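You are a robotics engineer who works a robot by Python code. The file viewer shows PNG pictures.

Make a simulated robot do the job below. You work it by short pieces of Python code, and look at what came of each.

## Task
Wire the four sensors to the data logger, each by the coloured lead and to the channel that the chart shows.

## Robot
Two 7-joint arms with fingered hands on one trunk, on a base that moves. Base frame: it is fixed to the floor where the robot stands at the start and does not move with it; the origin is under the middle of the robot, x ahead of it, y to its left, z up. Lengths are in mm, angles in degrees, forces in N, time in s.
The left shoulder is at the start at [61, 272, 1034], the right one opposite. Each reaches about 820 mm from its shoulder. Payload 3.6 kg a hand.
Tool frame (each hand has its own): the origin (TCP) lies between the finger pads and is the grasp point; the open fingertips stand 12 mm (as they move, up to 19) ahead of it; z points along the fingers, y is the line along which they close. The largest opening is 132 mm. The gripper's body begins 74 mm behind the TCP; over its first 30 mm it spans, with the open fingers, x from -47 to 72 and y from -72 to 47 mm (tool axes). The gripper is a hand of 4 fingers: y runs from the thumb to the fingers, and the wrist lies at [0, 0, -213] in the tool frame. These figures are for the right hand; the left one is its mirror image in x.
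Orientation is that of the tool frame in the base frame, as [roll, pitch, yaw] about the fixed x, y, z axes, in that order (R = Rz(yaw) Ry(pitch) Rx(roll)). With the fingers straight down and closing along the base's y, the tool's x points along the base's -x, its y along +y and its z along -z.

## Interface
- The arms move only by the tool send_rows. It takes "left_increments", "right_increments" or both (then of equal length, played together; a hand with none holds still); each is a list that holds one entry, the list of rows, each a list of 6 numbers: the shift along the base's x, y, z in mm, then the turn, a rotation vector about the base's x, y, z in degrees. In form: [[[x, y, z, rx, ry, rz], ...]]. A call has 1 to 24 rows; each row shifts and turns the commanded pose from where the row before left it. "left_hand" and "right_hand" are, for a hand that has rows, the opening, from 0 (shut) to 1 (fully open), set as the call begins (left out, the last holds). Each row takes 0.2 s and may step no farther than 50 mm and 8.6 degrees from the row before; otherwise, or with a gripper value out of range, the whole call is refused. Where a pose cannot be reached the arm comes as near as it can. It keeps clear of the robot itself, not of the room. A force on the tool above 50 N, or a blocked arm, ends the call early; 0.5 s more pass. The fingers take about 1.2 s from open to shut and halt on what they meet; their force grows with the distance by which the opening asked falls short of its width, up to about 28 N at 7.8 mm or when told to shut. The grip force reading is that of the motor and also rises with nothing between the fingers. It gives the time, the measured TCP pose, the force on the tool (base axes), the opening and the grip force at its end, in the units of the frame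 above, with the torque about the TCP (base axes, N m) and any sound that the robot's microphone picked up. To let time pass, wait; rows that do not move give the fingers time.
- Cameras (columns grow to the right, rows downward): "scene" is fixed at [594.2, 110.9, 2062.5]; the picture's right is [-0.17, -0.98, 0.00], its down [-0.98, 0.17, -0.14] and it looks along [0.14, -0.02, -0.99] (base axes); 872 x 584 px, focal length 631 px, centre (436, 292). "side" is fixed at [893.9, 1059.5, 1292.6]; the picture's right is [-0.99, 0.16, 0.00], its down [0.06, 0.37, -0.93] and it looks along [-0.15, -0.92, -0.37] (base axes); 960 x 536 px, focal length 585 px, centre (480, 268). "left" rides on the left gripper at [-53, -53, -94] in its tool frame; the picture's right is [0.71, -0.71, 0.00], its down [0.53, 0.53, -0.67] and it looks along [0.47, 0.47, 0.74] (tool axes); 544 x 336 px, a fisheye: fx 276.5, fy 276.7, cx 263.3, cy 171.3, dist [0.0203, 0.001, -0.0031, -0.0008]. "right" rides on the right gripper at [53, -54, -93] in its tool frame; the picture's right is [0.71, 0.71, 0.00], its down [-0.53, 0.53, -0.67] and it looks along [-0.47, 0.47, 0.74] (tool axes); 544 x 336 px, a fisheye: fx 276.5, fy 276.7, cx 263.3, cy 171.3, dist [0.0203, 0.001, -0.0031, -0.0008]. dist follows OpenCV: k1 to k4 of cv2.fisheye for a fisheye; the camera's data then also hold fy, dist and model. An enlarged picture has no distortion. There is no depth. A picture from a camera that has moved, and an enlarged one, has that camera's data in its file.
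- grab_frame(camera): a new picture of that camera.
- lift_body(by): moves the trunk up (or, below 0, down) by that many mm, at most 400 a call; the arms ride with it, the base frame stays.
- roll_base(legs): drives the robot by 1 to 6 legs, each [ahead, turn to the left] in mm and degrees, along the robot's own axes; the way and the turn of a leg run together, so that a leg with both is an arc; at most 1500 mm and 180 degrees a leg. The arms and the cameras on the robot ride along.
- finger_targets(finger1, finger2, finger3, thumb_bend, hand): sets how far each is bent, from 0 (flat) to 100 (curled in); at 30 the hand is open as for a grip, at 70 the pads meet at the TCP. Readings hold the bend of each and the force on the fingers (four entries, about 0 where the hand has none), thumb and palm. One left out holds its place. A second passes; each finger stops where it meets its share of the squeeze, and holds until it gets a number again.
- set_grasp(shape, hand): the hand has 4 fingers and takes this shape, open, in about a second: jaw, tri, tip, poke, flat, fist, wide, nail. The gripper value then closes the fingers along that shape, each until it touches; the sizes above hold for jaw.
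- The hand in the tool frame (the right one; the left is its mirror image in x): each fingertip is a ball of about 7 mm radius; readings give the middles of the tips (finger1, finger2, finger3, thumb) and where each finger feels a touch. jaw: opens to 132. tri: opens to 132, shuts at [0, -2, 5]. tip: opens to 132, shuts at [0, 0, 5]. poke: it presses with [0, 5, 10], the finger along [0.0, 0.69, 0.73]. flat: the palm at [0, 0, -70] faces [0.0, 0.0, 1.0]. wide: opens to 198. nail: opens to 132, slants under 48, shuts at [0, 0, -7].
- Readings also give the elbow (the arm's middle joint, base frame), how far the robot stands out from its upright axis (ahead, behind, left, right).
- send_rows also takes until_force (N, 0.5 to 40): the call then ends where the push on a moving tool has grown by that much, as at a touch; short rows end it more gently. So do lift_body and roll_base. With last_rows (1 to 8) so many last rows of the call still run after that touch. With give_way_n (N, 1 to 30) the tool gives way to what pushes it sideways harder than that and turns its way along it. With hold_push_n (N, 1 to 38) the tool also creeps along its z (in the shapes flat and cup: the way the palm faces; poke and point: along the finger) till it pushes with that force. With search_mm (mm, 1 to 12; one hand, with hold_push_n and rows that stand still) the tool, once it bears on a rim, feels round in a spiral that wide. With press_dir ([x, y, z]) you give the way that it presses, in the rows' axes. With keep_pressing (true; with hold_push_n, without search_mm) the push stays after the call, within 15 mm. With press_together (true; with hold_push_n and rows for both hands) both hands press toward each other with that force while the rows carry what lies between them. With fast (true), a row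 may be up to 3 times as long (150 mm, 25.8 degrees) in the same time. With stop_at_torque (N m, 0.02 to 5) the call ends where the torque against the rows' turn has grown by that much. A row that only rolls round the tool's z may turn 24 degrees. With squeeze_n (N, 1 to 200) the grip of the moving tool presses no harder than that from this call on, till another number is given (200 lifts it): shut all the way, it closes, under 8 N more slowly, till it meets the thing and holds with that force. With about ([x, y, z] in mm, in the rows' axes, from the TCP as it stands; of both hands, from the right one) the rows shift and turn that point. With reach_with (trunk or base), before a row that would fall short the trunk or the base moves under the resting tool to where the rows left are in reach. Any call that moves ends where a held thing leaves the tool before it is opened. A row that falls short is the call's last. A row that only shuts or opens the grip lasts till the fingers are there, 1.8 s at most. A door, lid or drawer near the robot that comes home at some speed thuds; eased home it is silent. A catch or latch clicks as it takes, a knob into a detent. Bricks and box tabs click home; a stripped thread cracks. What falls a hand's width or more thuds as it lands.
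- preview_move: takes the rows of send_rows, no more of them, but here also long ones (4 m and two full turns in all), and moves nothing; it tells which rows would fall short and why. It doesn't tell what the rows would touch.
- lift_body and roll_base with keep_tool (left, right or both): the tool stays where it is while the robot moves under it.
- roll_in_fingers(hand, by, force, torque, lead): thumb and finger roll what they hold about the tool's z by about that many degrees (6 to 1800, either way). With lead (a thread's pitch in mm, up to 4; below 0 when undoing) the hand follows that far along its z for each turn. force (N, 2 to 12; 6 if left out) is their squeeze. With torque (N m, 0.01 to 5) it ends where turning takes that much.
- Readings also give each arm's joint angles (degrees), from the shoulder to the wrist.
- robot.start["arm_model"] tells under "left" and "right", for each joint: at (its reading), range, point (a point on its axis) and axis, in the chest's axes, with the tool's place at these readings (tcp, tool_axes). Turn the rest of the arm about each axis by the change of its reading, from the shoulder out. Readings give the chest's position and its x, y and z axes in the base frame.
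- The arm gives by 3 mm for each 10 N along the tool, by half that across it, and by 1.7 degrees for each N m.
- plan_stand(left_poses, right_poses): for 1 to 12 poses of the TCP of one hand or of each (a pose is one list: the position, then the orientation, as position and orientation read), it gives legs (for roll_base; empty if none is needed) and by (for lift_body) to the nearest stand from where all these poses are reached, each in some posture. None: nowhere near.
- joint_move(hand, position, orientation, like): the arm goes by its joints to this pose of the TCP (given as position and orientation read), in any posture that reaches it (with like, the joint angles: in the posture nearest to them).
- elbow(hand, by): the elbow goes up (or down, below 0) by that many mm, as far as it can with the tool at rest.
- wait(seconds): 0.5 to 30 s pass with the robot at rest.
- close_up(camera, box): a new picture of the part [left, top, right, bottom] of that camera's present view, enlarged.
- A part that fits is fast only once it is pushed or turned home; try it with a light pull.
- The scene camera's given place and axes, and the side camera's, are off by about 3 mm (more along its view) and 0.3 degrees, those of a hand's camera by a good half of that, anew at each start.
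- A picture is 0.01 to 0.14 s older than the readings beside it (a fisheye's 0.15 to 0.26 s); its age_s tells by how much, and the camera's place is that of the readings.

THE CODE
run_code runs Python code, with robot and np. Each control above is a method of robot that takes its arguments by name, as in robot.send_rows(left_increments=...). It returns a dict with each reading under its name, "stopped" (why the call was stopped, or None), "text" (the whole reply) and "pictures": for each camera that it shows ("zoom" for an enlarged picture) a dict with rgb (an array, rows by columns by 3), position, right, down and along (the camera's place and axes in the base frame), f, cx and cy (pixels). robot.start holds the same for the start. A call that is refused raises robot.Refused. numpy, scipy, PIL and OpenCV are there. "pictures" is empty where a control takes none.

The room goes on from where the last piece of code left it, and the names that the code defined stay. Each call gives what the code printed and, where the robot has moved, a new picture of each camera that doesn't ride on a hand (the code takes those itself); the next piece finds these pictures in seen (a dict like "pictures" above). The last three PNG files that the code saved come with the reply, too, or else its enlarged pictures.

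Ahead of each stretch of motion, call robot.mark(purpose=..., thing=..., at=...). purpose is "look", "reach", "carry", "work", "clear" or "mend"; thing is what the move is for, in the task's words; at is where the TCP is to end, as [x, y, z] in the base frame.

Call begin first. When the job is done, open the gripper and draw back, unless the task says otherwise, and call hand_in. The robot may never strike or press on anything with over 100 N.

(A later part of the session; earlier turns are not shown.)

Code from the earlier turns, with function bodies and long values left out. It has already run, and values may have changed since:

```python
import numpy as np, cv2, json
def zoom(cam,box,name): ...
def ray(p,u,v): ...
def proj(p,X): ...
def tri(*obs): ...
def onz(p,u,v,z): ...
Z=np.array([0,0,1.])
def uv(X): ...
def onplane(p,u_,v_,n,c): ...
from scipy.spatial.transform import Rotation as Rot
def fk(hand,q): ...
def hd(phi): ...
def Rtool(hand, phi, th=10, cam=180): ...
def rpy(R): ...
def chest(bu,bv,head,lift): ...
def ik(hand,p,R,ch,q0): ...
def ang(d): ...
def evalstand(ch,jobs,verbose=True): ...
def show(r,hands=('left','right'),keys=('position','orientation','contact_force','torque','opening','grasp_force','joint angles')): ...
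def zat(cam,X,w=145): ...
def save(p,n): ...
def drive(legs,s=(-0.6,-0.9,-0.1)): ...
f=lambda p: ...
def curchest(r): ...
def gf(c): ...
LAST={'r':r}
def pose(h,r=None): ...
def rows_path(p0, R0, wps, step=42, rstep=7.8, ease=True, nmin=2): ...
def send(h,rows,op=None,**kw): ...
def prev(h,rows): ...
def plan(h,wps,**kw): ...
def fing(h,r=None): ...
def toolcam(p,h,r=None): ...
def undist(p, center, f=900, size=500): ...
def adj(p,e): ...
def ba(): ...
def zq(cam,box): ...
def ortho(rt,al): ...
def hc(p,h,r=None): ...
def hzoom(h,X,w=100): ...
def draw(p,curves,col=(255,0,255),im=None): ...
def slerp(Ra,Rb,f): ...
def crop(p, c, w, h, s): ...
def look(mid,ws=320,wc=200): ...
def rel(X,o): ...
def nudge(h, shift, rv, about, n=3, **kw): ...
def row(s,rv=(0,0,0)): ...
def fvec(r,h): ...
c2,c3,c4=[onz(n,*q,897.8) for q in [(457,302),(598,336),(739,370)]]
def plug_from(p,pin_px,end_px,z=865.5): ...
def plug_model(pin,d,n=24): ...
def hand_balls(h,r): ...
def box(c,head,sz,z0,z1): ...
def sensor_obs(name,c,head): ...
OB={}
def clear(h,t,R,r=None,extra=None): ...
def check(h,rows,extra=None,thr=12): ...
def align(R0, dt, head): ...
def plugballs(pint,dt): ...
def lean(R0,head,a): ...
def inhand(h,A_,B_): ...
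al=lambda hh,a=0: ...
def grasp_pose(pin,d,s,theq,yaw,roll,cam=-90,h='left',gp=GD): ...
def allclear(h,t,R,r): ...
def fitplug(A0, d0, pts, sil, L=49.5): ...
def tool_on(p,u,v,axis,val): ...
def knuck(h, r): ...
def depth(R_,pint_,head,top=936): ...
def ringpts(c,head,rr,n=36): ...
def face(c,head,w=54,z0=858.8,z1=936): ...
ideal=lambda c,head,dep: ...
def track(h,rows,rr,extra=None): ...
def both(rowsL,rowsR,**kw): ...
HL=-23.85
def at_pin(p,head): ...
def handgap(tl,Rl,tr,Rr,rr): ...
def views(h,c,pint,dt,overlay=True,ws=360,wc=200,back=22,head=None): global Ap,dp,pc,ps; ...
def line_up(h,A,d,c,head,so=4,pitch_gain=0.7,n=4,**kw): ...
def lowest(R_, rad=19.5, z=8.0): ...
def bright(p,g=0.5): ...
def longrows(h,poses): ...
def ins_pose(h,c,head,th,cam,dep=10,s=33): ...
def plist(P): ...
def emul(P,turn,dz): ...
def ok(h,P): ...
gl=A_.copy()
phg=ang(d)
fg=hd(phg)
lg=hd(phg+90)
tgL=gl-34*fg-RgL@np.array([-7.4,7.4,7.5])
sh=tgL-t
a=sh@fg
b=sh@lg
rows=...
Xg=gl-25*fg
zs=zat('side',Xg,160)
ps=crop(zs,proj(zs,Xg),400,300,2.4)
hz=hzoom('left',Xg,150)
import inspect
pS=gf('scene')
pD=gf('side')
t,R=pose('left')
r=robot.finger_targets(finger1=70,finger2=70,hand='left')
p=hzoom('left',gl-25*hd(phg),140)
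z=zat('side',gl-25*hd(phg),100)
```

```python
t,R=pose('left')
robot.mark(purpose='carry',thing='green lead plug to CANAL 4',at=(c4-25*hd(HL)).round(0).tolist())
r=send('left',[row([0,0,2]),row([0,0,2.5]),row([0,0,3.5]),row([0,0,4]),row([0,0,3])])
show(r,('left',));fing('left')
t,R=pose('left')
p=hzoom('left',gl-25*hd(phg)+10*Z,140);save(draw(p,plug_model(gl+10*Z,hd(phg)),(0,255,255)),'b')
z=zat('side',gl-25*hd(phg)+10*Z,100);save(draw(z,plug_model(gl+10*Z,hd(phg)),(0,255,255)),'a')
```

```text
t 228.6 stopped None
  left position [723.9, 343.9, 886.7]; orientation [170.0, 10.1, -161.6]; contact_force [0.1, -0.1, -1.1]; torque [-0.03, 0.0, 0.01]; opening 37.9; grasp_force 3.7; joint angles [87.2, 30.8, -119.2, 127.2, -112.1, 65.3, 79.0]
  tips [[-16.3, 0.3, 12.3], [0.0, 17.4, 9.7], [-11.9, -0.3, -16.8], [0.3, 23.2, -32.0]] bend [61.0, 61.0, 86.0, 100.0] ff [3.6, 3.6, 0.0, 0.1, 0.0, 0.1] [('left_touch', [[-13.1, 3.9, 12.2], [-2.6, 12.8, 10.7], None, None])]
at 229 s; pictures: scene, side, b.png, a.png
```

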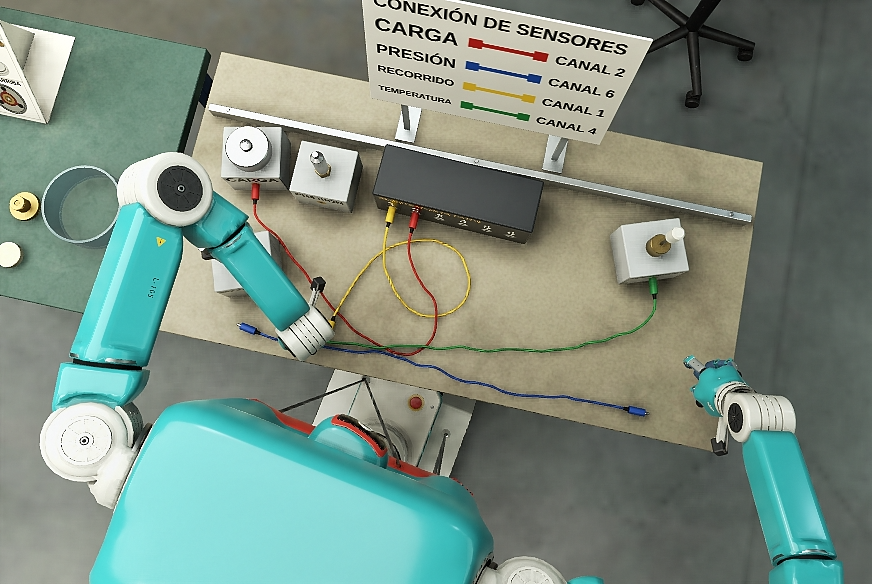

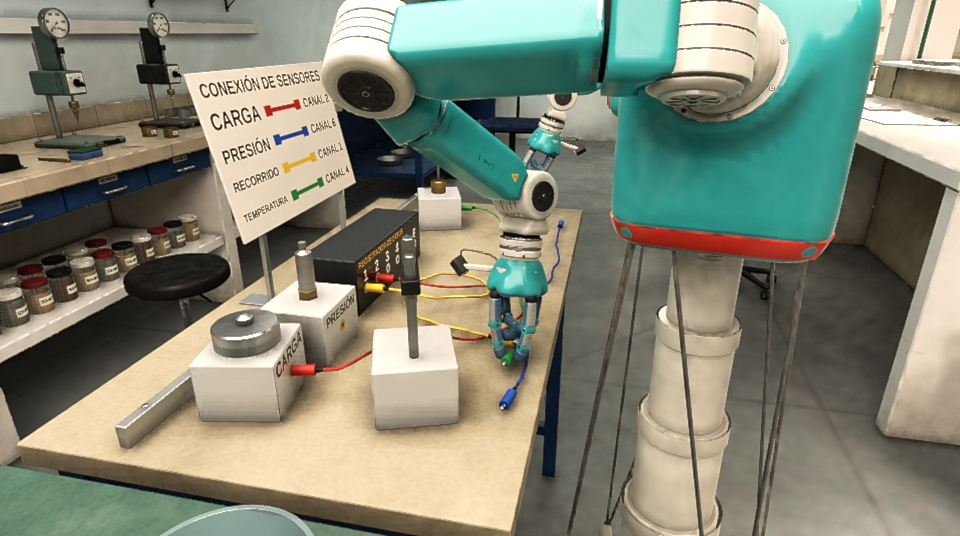

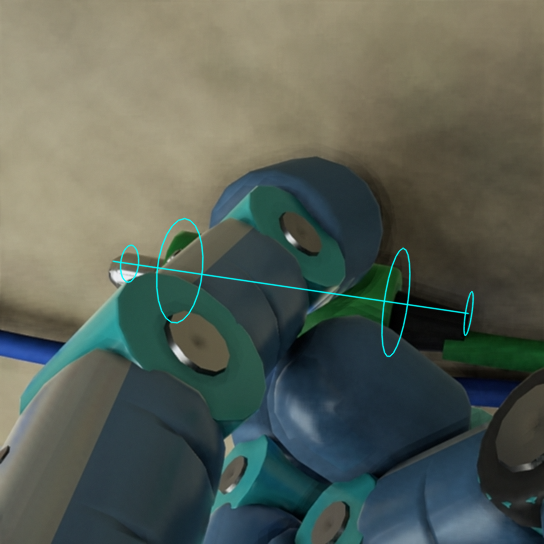

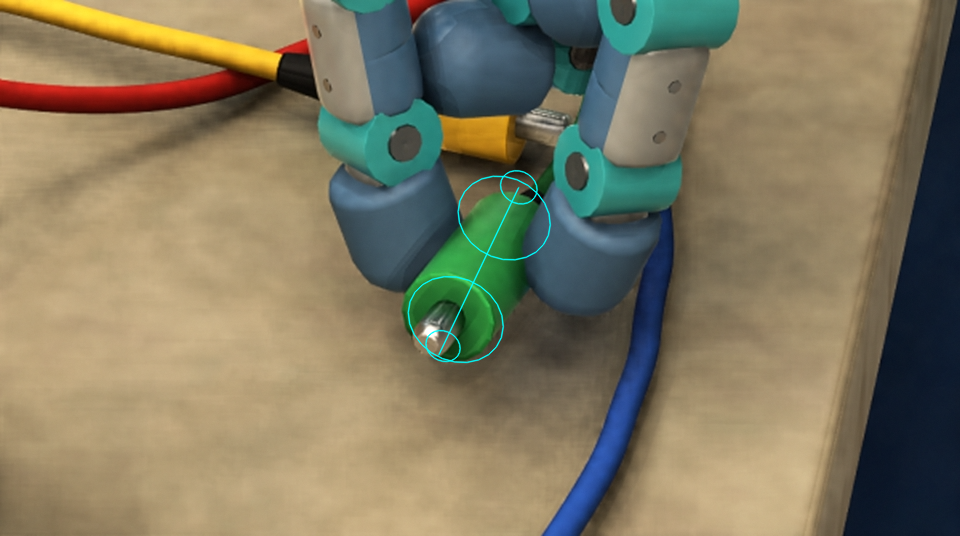

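```python
p0=p;z0=z
A,d=fitplug(gl+10*Z,hd(phg),[(z,432,344,0.5),(p,110,273,0),(p,443,351,49.5)],[])
print(inhand('left',A,A-49.5*d))
r=robot.finger_targets(finger1=72,finger2=72,hand='left');LAST['r']=r
show(r,('left',));fing('left')
p=hzoom('left',gl-25*hd(phg)+10*Z,140);save(draw(p,plug_model(A,d),(0,255,255)),'b')
z=zat('side',gl-25*hd(phg)+10*Z,100);save(draw(z,plug_model(A,d),(0,255,255)),'a')
```

```text
pin [744.5 383.5 877.2] heading 66.7 pitch -11.1 res [-0.9 -0.   0.3  0.9  0.  -0.3  0.   0.  -0. ]
plug len 49.5 heading 66.7 pitch -11.1
(array([-29.92,  27.98,  20.13]), array([-0.61,  0.67,  0.43]))
t 229.6 stopped None
  left position [723.9, 343.8, 886.6]; orientation [170.0, 10.1, -161.6]; contact_force [-0.7, -0.1, 0.5]; torque [-0.02, 0.01, 0.02]; opening 38.0; grasp_force 3.4; joint angles [87.2, 30.7, -119.2, 127.1, -112.1, 65.3, 79.0]
  tips [[-16.2, -0.3, 10.5], [-0.3, 14.9, 9.2], [-11.9, -0.3, -16.8], [-0.1, 24.2, -33.9]] bend [61.0, 63.0, 87.0, 100.0] ff [3.5, 3.4, 0.0, 0.0, 0.0, 0.1] [('left_touch', [[-14.1, 2.7, 10.5], [-3.0, 12.0, 10.6], None, None])]
at 230 s; pictures: scene, side, b.png, a.png
```

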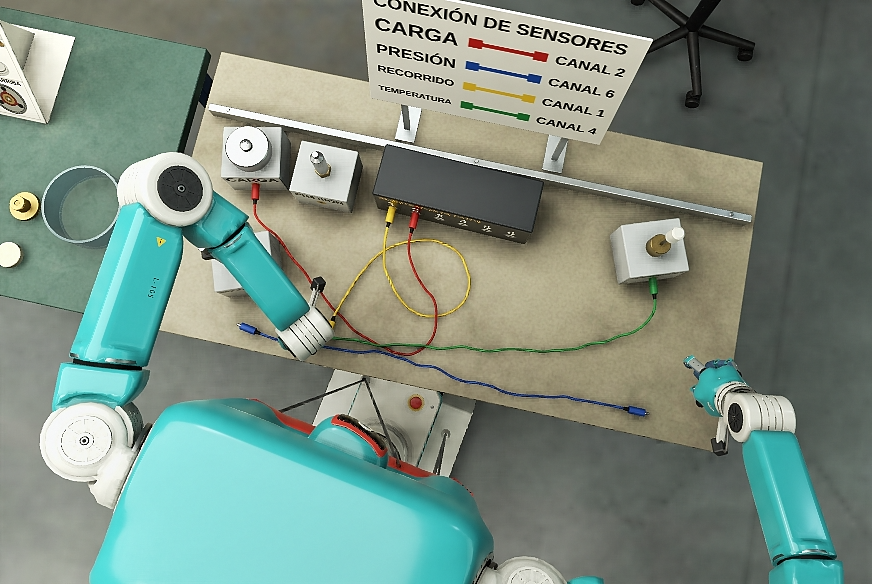

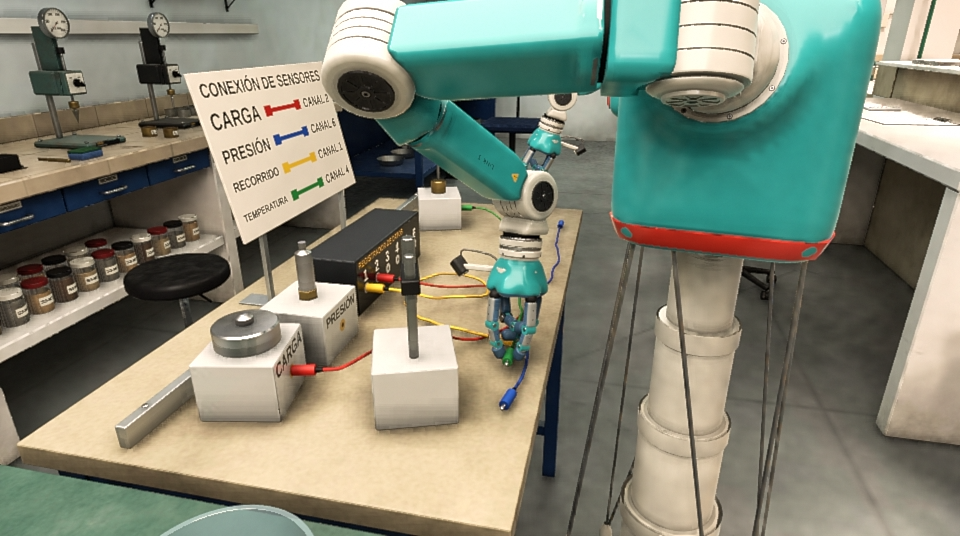

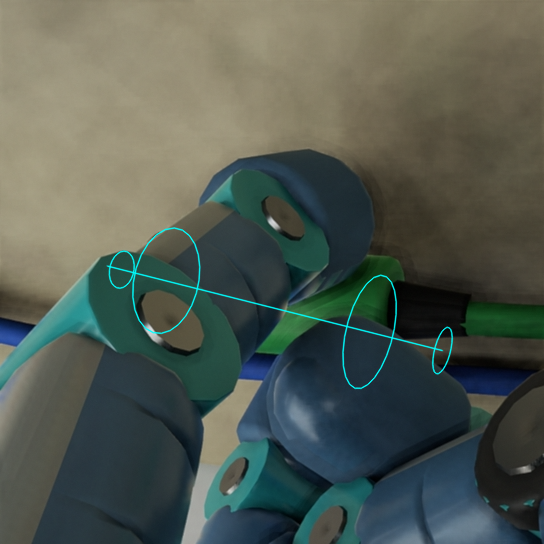

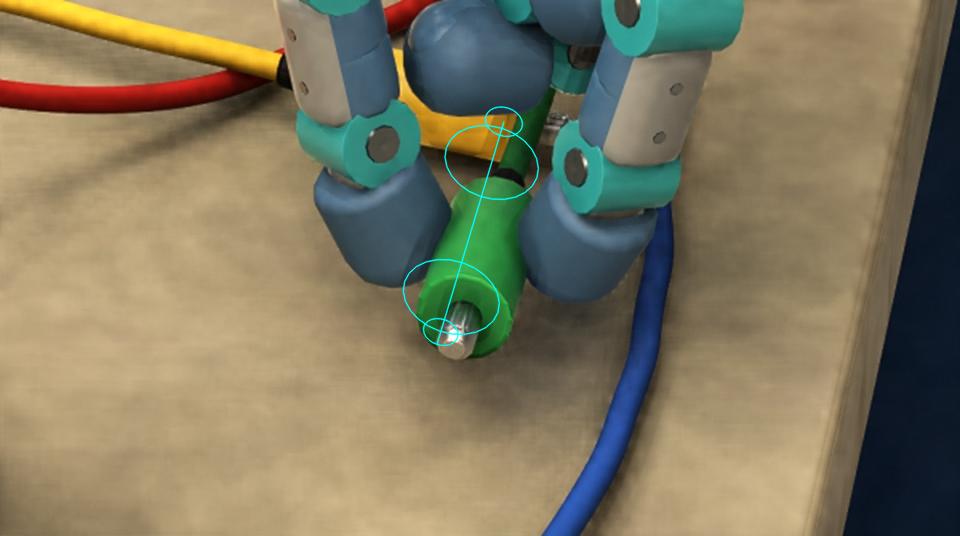

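```python
r=robot.finger_targets(finger1=76,finger2=76,hand='left');LAST['r']=r
show(r,('left',));fing('left');print(r['text'])
p=hzoom('left',gl-25*hd(phg)+10*Z,140);save(draw(p,plug_model(gl+10*Z,hd(phg)),(0,255,255)),'b')
z=zat('side',gl-25*hd(phg)+10*Z,100);save(draw(z,plug_model(gl+10*Z,hd(phg)),(0,255,255)),'a')
```

```text
t 230.6 stopped None
  left position [723.9, 343.8, 886.6]; orientation [170.0, 10.1, -161.6]; contact_force [-0.1, 0.1, -0.2]; torque [0.02, 0.04, 0.01]; opening 37.7; grasp_force 7.5; joint angles [87.2, 30.7, -119.2, 127.1, -112.1, 65.3, 79.0]
  tips [[-16.2, -0.3, 10.5], [0.7, 12.5, 7.0], [-13.2, -0.5, -17.7], [-0.1, 24.2, -33.9]] bend [61.0, 65.0, 87.0, 100.0] ff [7.7, 7.6, 0.0, 0.0, 0.0, 0.1] [('left_touch', [[-14.3, 1.7, 9.7], [-3.2, 10.8, 8.5], None, None])]
time_s: 230.6
left_position: [723.9, 343.8, 886.6]
left_orientation: [170.0, 10.1, -161.6]
left_contact_force: [-0.1, 0.1, -0.2]
left_mean force: [-0.07, 0.04, -0.06]
left_torque: [0.02, 0.04, 0.01]
left_opening: 37.7
left_grasp_force: 7.5
left_shape: fingers
left_bend: [61.0, 65.0, 87.0, 100.0]
left_finger forces: [7.7, 7.6, 0.0, 0.0, 0.0, 0.1]
left_fingertips: [[-16.2, -0.3, 10.5], [0.7, 12.5, 7.0], [-13.2, -0.5, -17.7], [-0.1, 24.2, -33.9]]
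left_touch: [[-14.3, 1.7, 9.7], [-3.2, 10.8, 8.5], -, -]
left_joint angles: [87.2, 30.7, -119.2, 127.1, -112.1, 65.3, 79.0]
left_elbow: [891.8, 412.1, 1275.1]
right_position: [521.6, -345.0, 958.5]
right_orientation: [167.6, 11.7, 119.4]
right_contact_force: [0.7, 0.0, 0.5]
right_mean force: [0.09, -0.03, -0.03]
right_torque: [0.01, -0.03, 0.01]
right_opening: 20.9
right_grasp_force: 0.1
right_shape: fingers
right_bend: [100.0, 59.0, 61.0, 88.0]
right_finger forces: [0.0, 0.1, 0.1, 0.0, 0.0, 0.0]
right_fingertips: [[-17.9, 0.1, -40.3], [0.2, 24.3, 5.9], [-21.7, -0.5, 4.7], [-0.2, 13.9, -13.8]]
right_joint angles: [48.9, 93.0, -75.7, 100.5, 92.4, -42.9, -43.0]
right_elbow: [221.9, -249.9, 1306.0]
trunk travel left (down, up): [-550.0, 126.0]
robot x, y, heading: [423.9, 314.8, -30.9]
stands out: [469.0, 261.0, 404.0, 647.0]
chest position: [423.4, 310.4, 1272.5]
chest axes: [[0.8562, -0.5167, -0.0049], [0.5167, 0.8562, 0.0001], [0.0042, -0.0026, 1.0]]
at 231 s; pictures: scene, side, b.png, a.png
```

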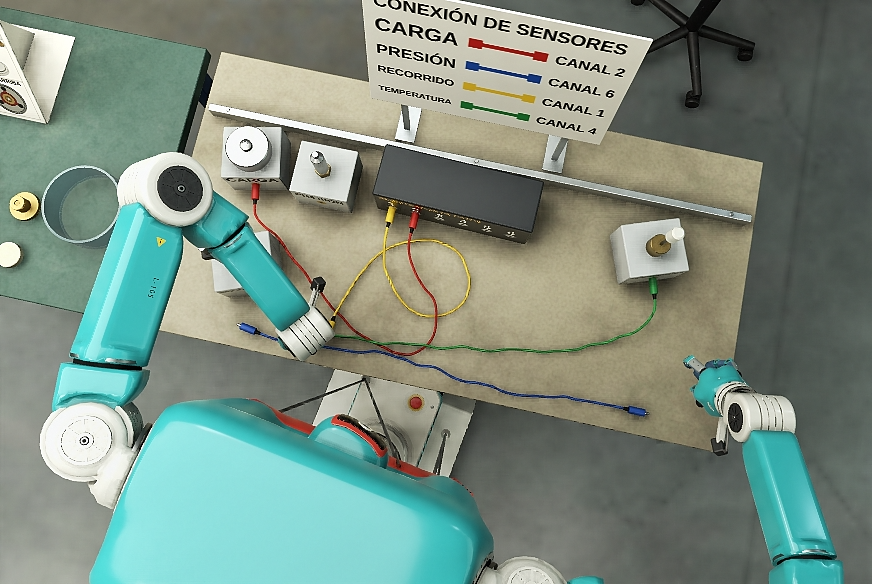

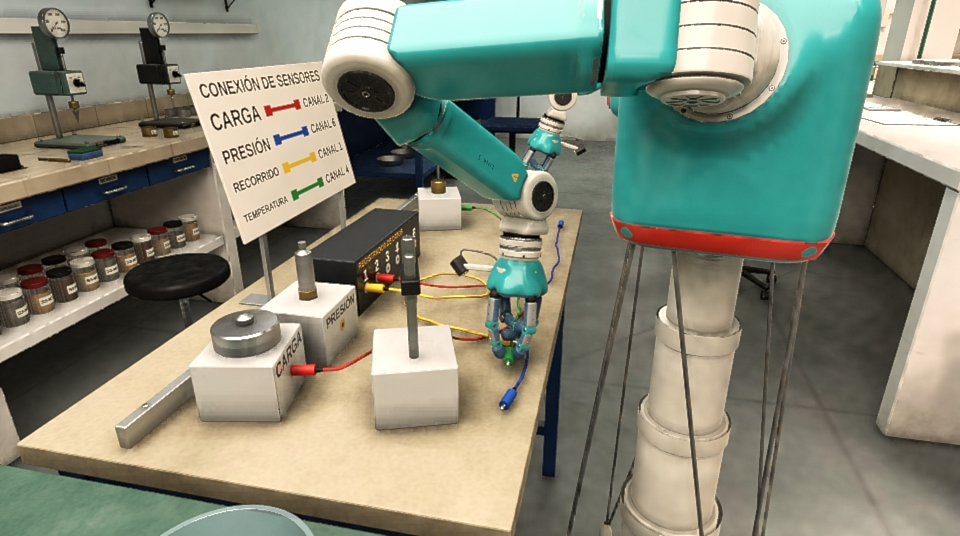

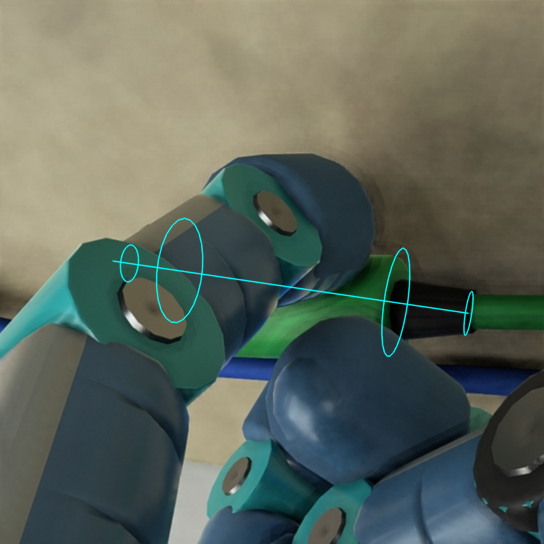

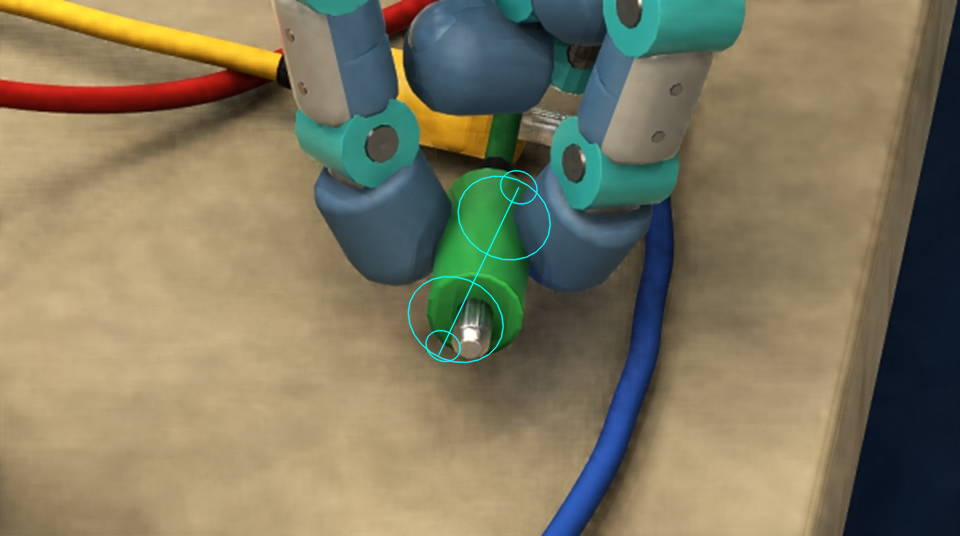

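```python
A,d=fitplug(gl+10*Z,hd(phg),[(z,469,344,0.3),(z,476,314,10),(p,476,311,49.5),(p,392,309,40)],[])
pint,dt=inhand('left',A,A-49.5*d);print(pint.round(1),dt.round(2), 'tool yaw of plug',np.degrees(np.arctan2(dt[1],dt[0])).round(1))
save(draw(p,plug_model(A,d),(0,255,255)),'b');save(draw(z,plug_model(A,d),(0,255,255)),'a')
t,R=pose('left');K=knuck('left',LAST['r'])
Rg=align(R,dt,HL);print('depth',depth(Rg,pint,HL,957), 'tool z',Rg[:,2].round(2))
zz=zq('scene',[300,270,460,377]);save(zz,'c')
print(c3,c4,c2)
```

```text
pin [740.5 385.  877.3] heading 69.6 pitch 1.8 res [ 0.2  0.  -0.1 -0.3 -0.1  0.2  0.2  0.7  0.2 -0.2 -0.6 -0.3]
plug len 49.5 heading 69.6 pitch 1.8
[-26.7  30.9  19.8] [-0.62  0.75  0.21] tool yaw of plug 129.5
depth (np.float64(13.9), array([ -8.,  42., -27.])) tool z [ 0.18 -0.11 -0.98]
[892.7  51.9 897.8] [874.2  10.  897.8] [911.3  93.9 897.8]
at 231 s; pictures: b.png, a.png, c.png
```

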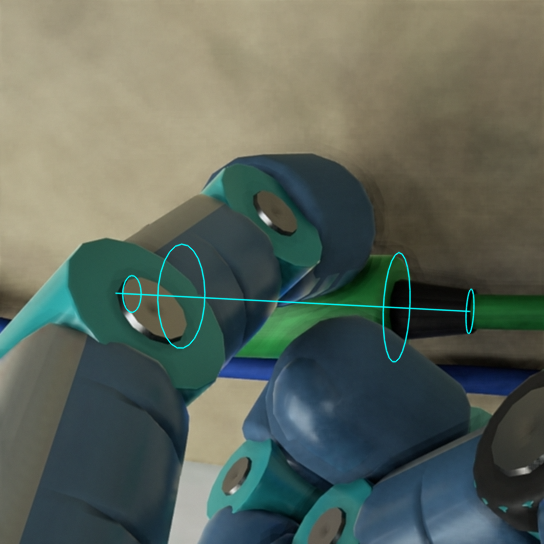

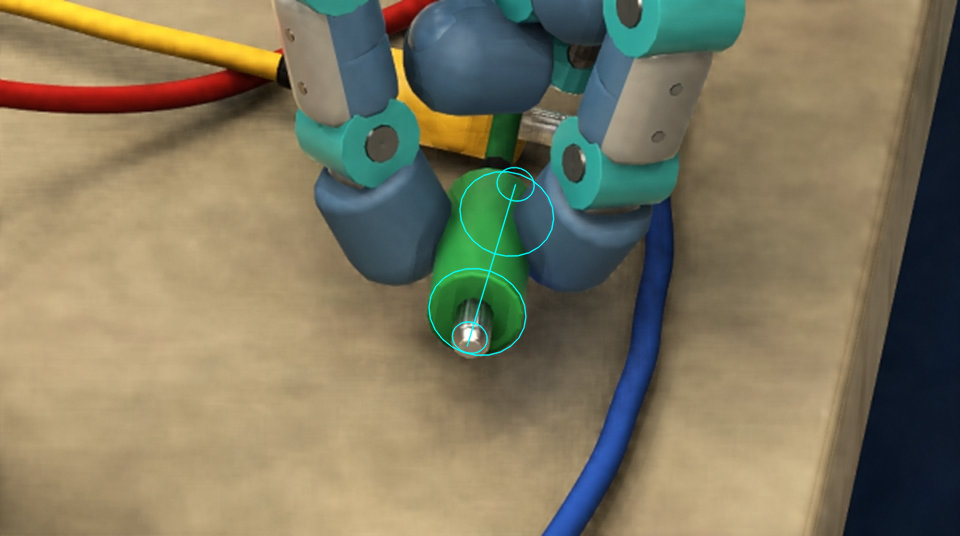

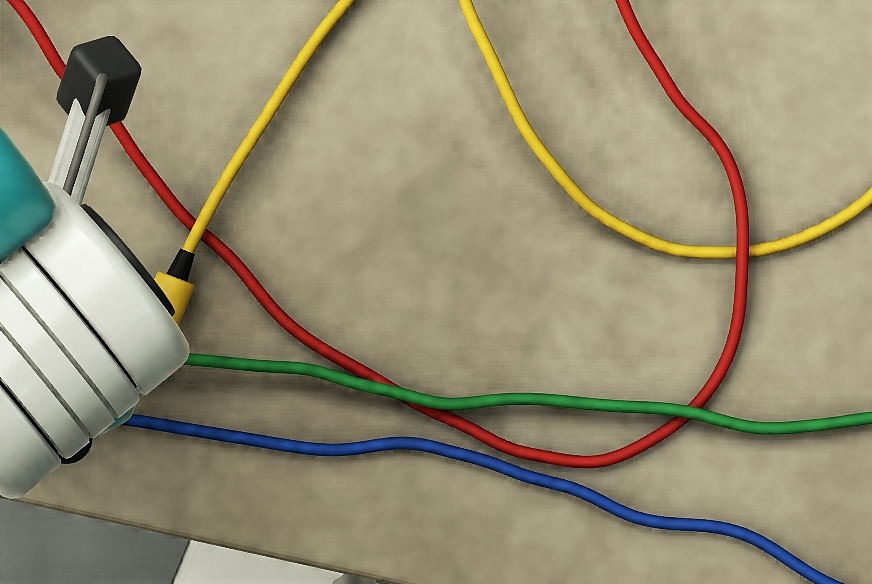

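```python
A,d=fitplug(A,d,[(z,469,344,0.3),(z,476,314,10),(z,499,166,49.5),(p,476,311,49.5),(p,392,309,40)],[])
pint,dt=inhand('left',A,A-49.5*d);print(pint.round(1),dt.round(2))
t,R=pose('left')
def keep(p,head):  # same tilt, only yaw
    R_=Rot.from_euler('z',head-ang(R@dt),degrees=True).as_matrix()@R;return (np.array(p,float)-R_@pint,R_)
wps=[keep(A+[-14,6,24],72),keep([742,368,935],58),keep([795,300,937],28),at_pin([832,195,935],2),at_pin([838,90,925],-17),at_pin(c4-24*hd(HL)+[0,0,3],HL)]
rows=plan('left',wps,step=30,rstep=6);print(len(rows));print(prev('left',rows)[:600])
track('left',rows,LAST['r'])
```

```text
pin [740.2 384.4 876.6] heading 72.4 pitch -2.2 res [-0.   0.2 -0.4 -0.1 -0.3  0.5 -0.5  0.   0.2  0.5  0.7  0.   0.1 -0.6 -0.4]
plug len 49.5 heading 72.4 pitch -2.2
[-26.1  30.4  20.4] [-0.57  0.77  0.28]
19
every row is in reach
left fingertips at the last pose, as now bent (base frame): [[821.0, 22.0, 902.0], [829.0, 42.0, 904.0], [814.0, 29.0, 927.0], [830.0, 50.0, 946.0]]
at 231 s; pictures: scene, side
```

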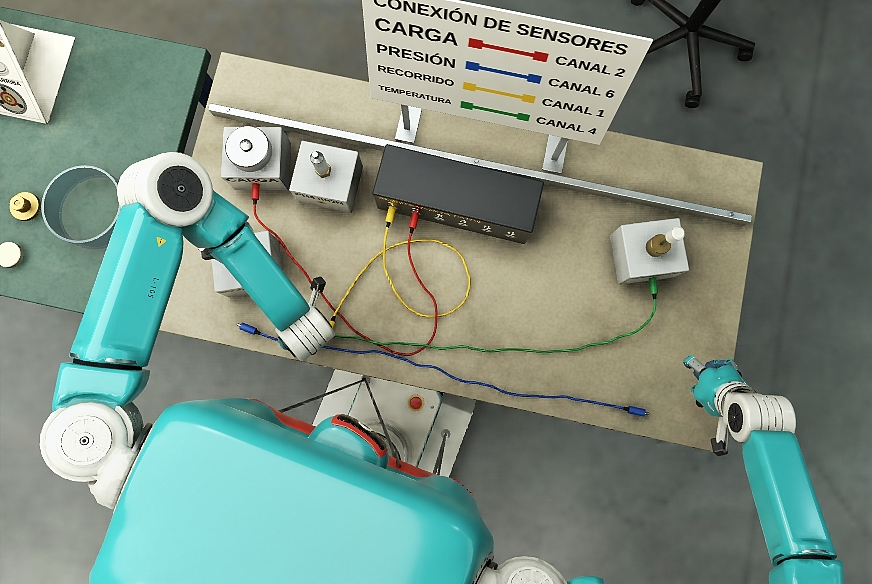

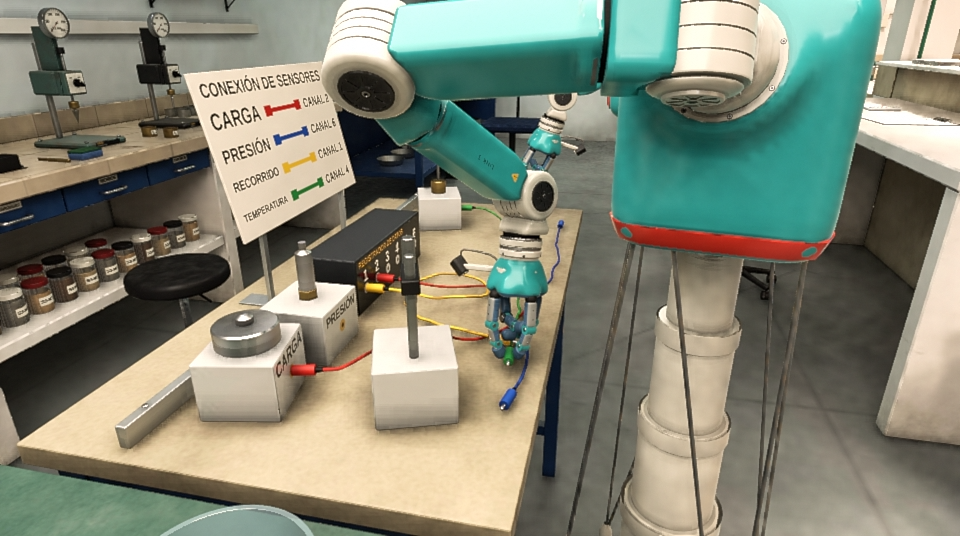

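```python
robot.mark(purpose='carry',thing='green lead plug to CANAL 4',at=wps[-1][0].round(0).tolist())
rows=plan('left',wps[:3],step=26,rstep=5.5)
r=send('left',rows);show(r,('left',));fing('left')
t,R=pose('left');Ap=t+R@pint;dp=R@dt
p=hzoom('left',Ap-25*dp,140);save(draw(p,plug_model(Ap,dp),(0,255,255)),'b')
z=zat('side',Ap-25*dp-20*Z,160);save(draw(z,plug_model(Ap,dp),(0,255,255)),'a')
```

```text
t 233.1 stopped None
  left position [756.7, 281.2, 947.5]; orientation [170.1, 9.9, 154.0]; contact_force [-0.4, 0.1, -0.1]; torque [-0.03, -0.01, 0.01]; opening 37.7; grasp_force 7.6; joint angles [101.0, 30.2, -117.5, 128.1, -109.4, 62.3, 37.1]
  tips [[-16.2, -0.3, 10.5], [0.7, 12.5, 7.0], [-11.8, 0.0, -16.9], [-0.1, 24.2, -33.9]] bend [61.0, 65.0, 86.0, 100.0] ff [7.5, 7.3, 0.0, 0.1, 0.0, 0.0] [('left_touch', [[-14.9, 2.2, 10.0], [-2.1, 10.5, 9.4], None, None])]
at 233 s; pictures: scene, side, b.png, a.png
```

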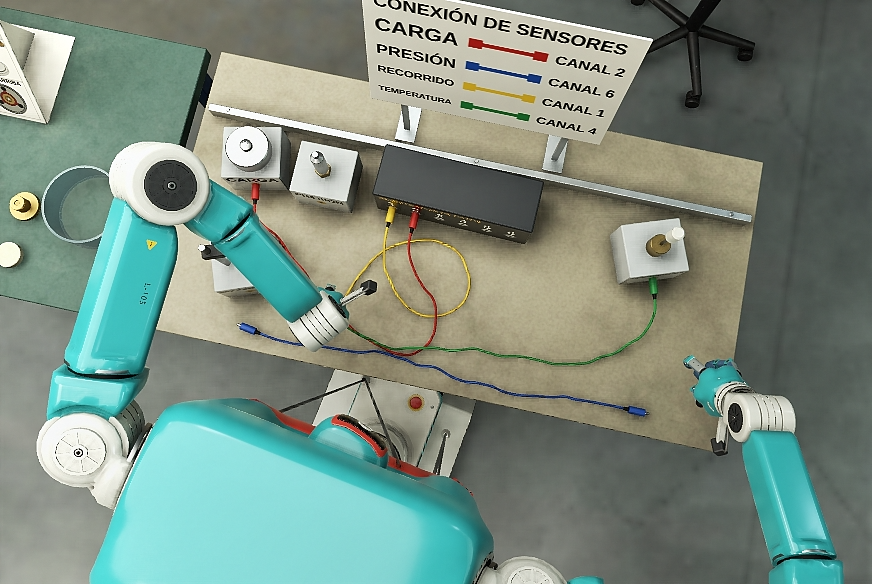

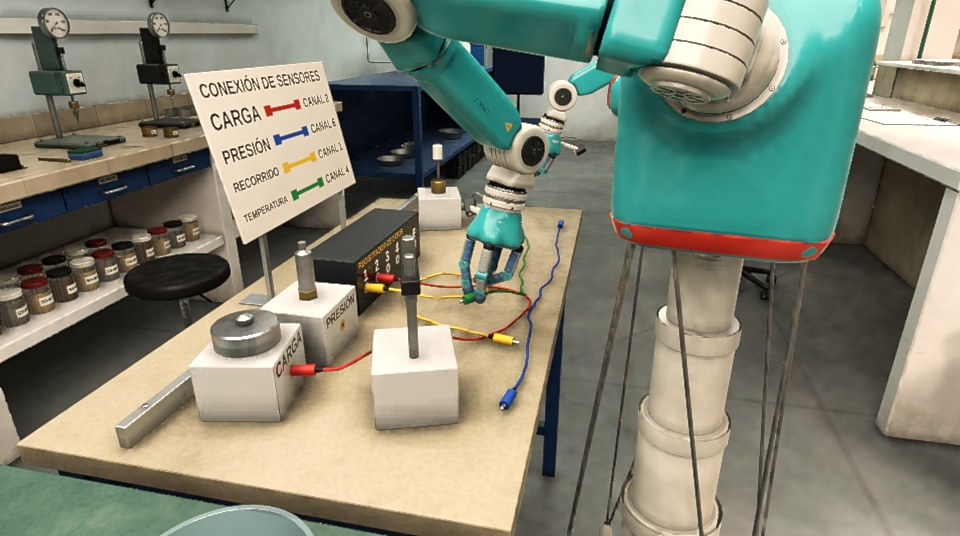

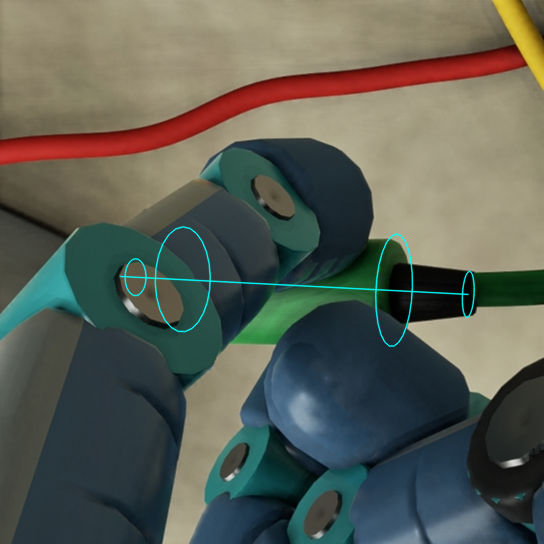

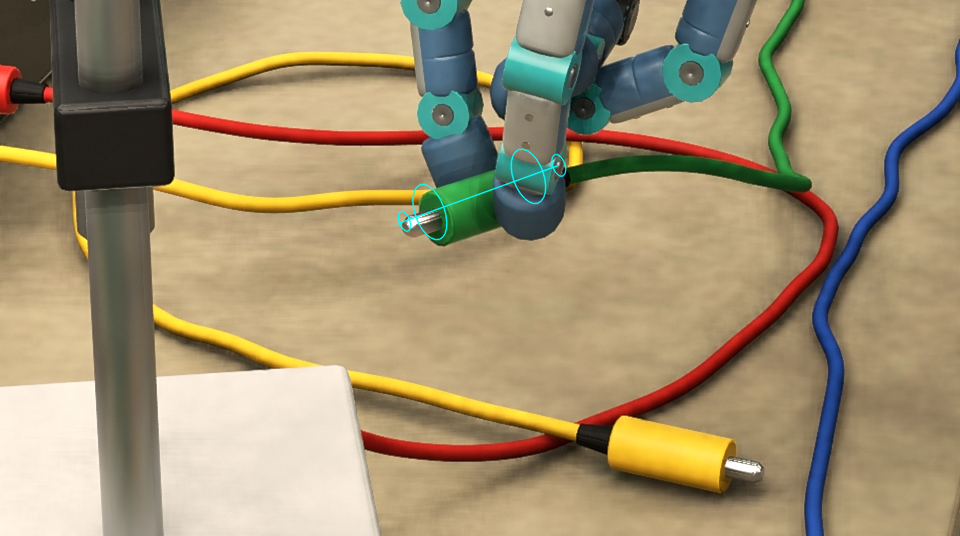

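```python
A,d=fitplug(Ap,dp,[(z,408,227,0.0),(z,433,219,10),(z,572,173,49.5),(p,476,289,49.5),(p,391,291,40)],[])
pint,dt=inhand('left',A,A-49.5*d);print(pint.round(1),dt.round(2))
t,R=pose('left')
wps=[at_pin([832,195,935],4),at_pin([838,90,925],-16),at_pin(c4-18*hd(HL)+[0,0,2],HL)]
rows=plan('left',wps,step=28,rstep=5.5);print(len(rows));tx=prev('left',rows);print(tx[:100])
track('left',rows,LAST['r'])
assert tx.startswith('every')
r=send('left',rows);show(r,('left',));fing('left')
f_,l_=hd(HL),hd(HL+90)
views('left',c4,pint,dt,head=HL)
p=hzoom('left',Ap-15*dp,150);save(draw(p,plug_model(Ap,dp)+[ringpts(c4,HL,10)],(0,255,255)),'c')
```

```text
pin [795.1 301.  937.1] heading 29.3 pitch -0.3 res [ 1.   0.  -0.3 -1.  -0.   0.4  2.  -0.2 -0.3 -0.3  0.5  0.4 -1.6 -0.2 -0.2]
plug len 49.5 heading 29.3 pitch -0.3
[-23.7  31.6  20.4] [-0.56  0.79  0.24]
12
every row is in reach
left fingertips at the last pose, as now bent (base frame): [[824.0, 18.0, 902
t 236.2 stopped None
  left position [819.1, 35.2, 908.5]; orientation [169.9, 9.8, 100.9]; contact_force [0.3, -0.1, -0.3]; torque [0.01, 0.05, -0.03]; opening 37.7; grasp_force 7.3; joint angles [94.7, 7.0, -111.8, 70.4, -90.6, 51.0, -50.9]
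  tips [[-16.2, -0.3, 10.5], [0.7, 12.5, 7.0], [-11.8, 0.0, -16.9], [-0.1, 24.2, -33.9]] bend [61.0, 65.0, 86.0, 100.0] ff [7.3, 7.3, 0.1, 0.0, 0.0, 0.0] [('left_touch', [[-14.0, 1.6, 10.2], [-2.6, 10.9, 8.8], None, None])]
pred rel [-17.4  -0.7   0.4]
at 236 s; pictures: scene, side, a.png, b.png, c.png
```

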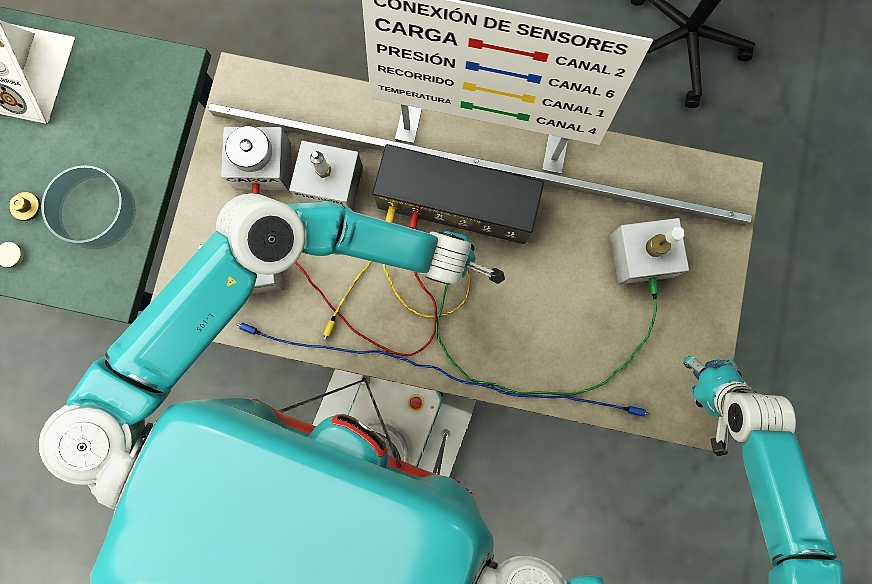

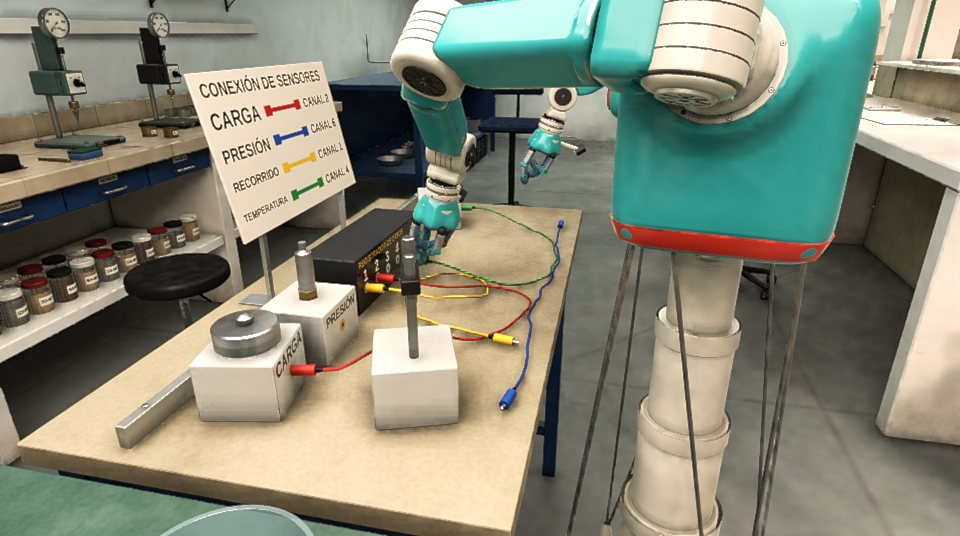

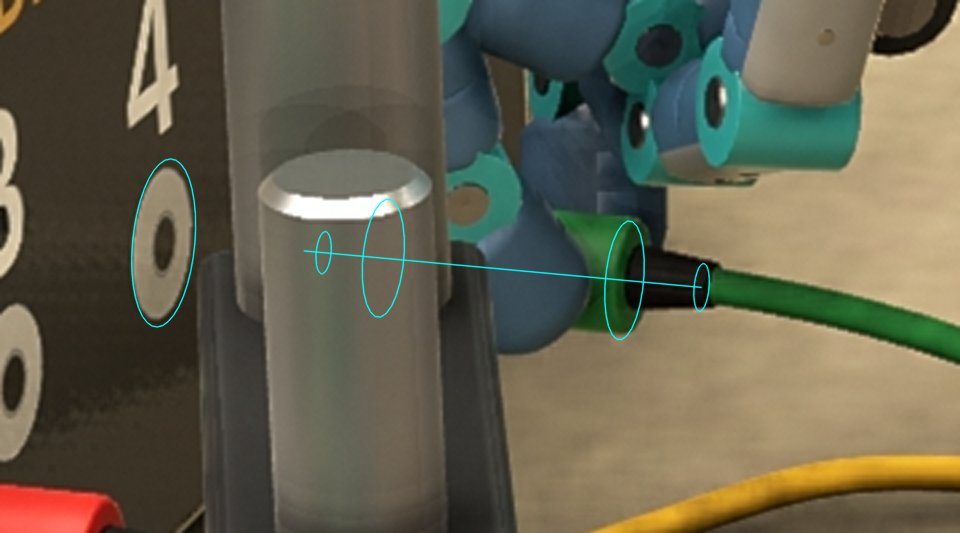

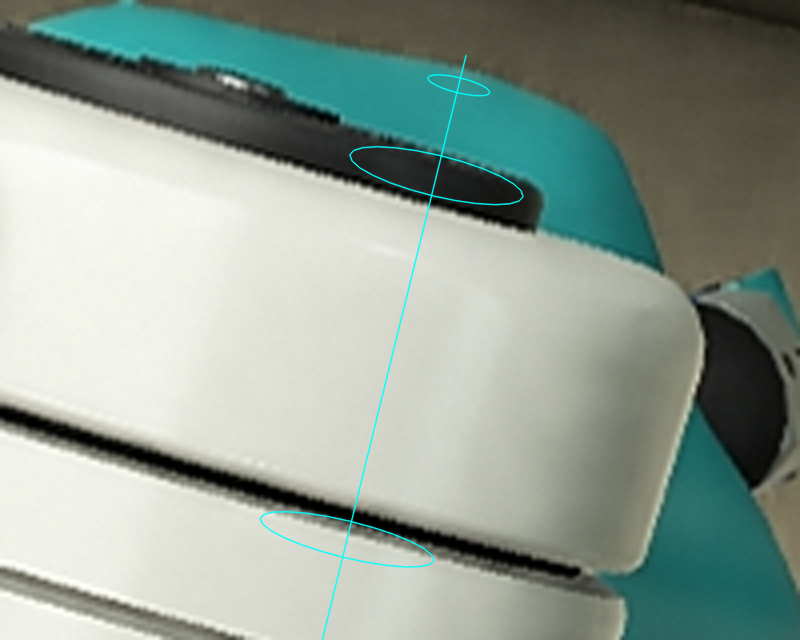

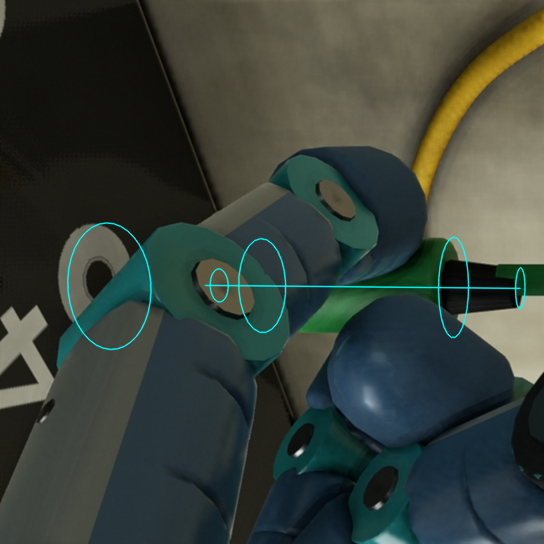

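```python
pr=hc(gf('right'),'right');print(proj(pr,c4),pr['position'].round(0));save(draw(pr,[[c4]]),'a')
q=proj(pr,c4)
if 0<q[0]<544 and 0<q[1]<336:
    p2=hzoom('right',c4-20*hd(HL),70);save(draw(p2,plug_model(Ap,dp)+[ringpts(c4,HL,10)],(0,255,255)),'b')
pl=hzoom('left',Ap-15*dp,150);save(pl,'c')
```

```text
[503.22 210.62] [ 425. -321. 1026.]
at 236 s; pictures: a.png, b.png, c.png
```

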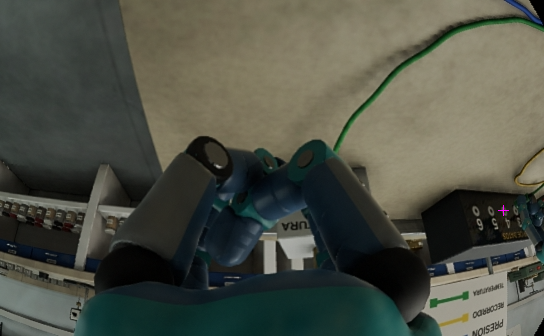

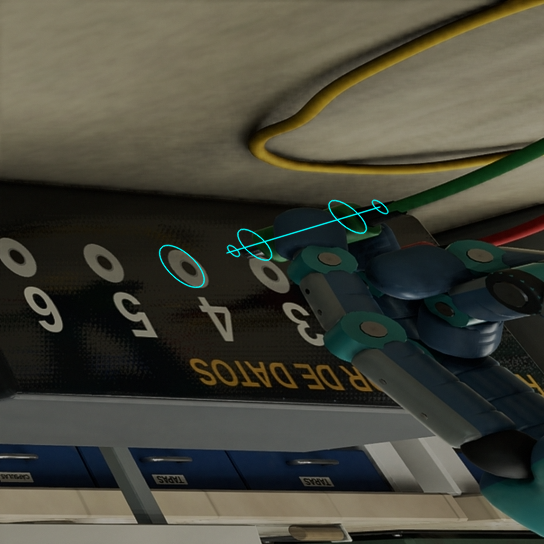

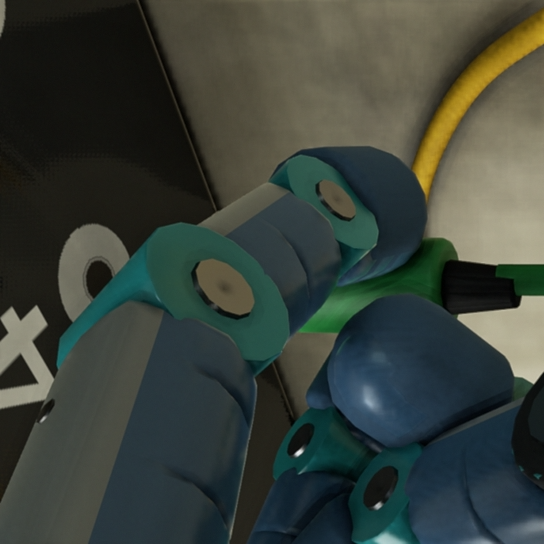

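```python
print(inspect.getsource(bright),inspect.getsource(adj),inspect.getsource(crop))
def avgzoom(h,X,w,n=5):
    ims=[hzoom(h,X,w) for _ in range(n)];q=dict(ims[0]);q['rgb']=np.mean([i['rgb'] for i in ims],0).round().astype(np.uint8);return q
p2=avgzoom('right',c4-20*hd(HL),70)
pc2=crop(p2,proj(p2,c4-25*hd(HL)),280,170,960/280)
g=(255*(pc2['rgb']/255.)**0.55).astype(np.uint8);pc2['rgb']=g
save(pc2,'a');save(draw(pc2,plug_model(Ap,dp)+[ringpts(c4,HL,10),ringpts(c3,HL,10)],(0,255,255)),'b')
```

```text
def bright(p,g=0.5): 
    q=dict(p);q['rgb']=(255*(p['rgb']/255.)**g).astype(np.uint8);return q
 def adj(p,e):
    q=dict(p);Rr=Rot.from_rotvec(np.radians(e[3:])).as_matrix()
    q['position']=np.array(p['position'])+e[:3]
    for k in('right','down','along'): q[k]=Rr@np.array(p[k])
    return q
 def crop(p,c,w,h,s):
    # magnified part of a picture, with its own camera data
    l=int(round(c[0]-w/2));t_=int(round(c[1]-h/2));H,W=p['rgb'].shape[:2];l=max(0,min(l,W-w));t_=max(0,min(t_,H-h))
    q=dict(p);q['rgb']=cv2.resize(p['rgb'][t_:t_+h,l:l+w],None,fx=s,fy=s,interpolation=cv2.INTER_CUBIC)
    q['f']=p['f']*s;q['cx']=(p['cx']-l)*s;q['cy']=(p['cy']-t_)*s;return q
at 236 s; pictures: a.png, b.png
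```

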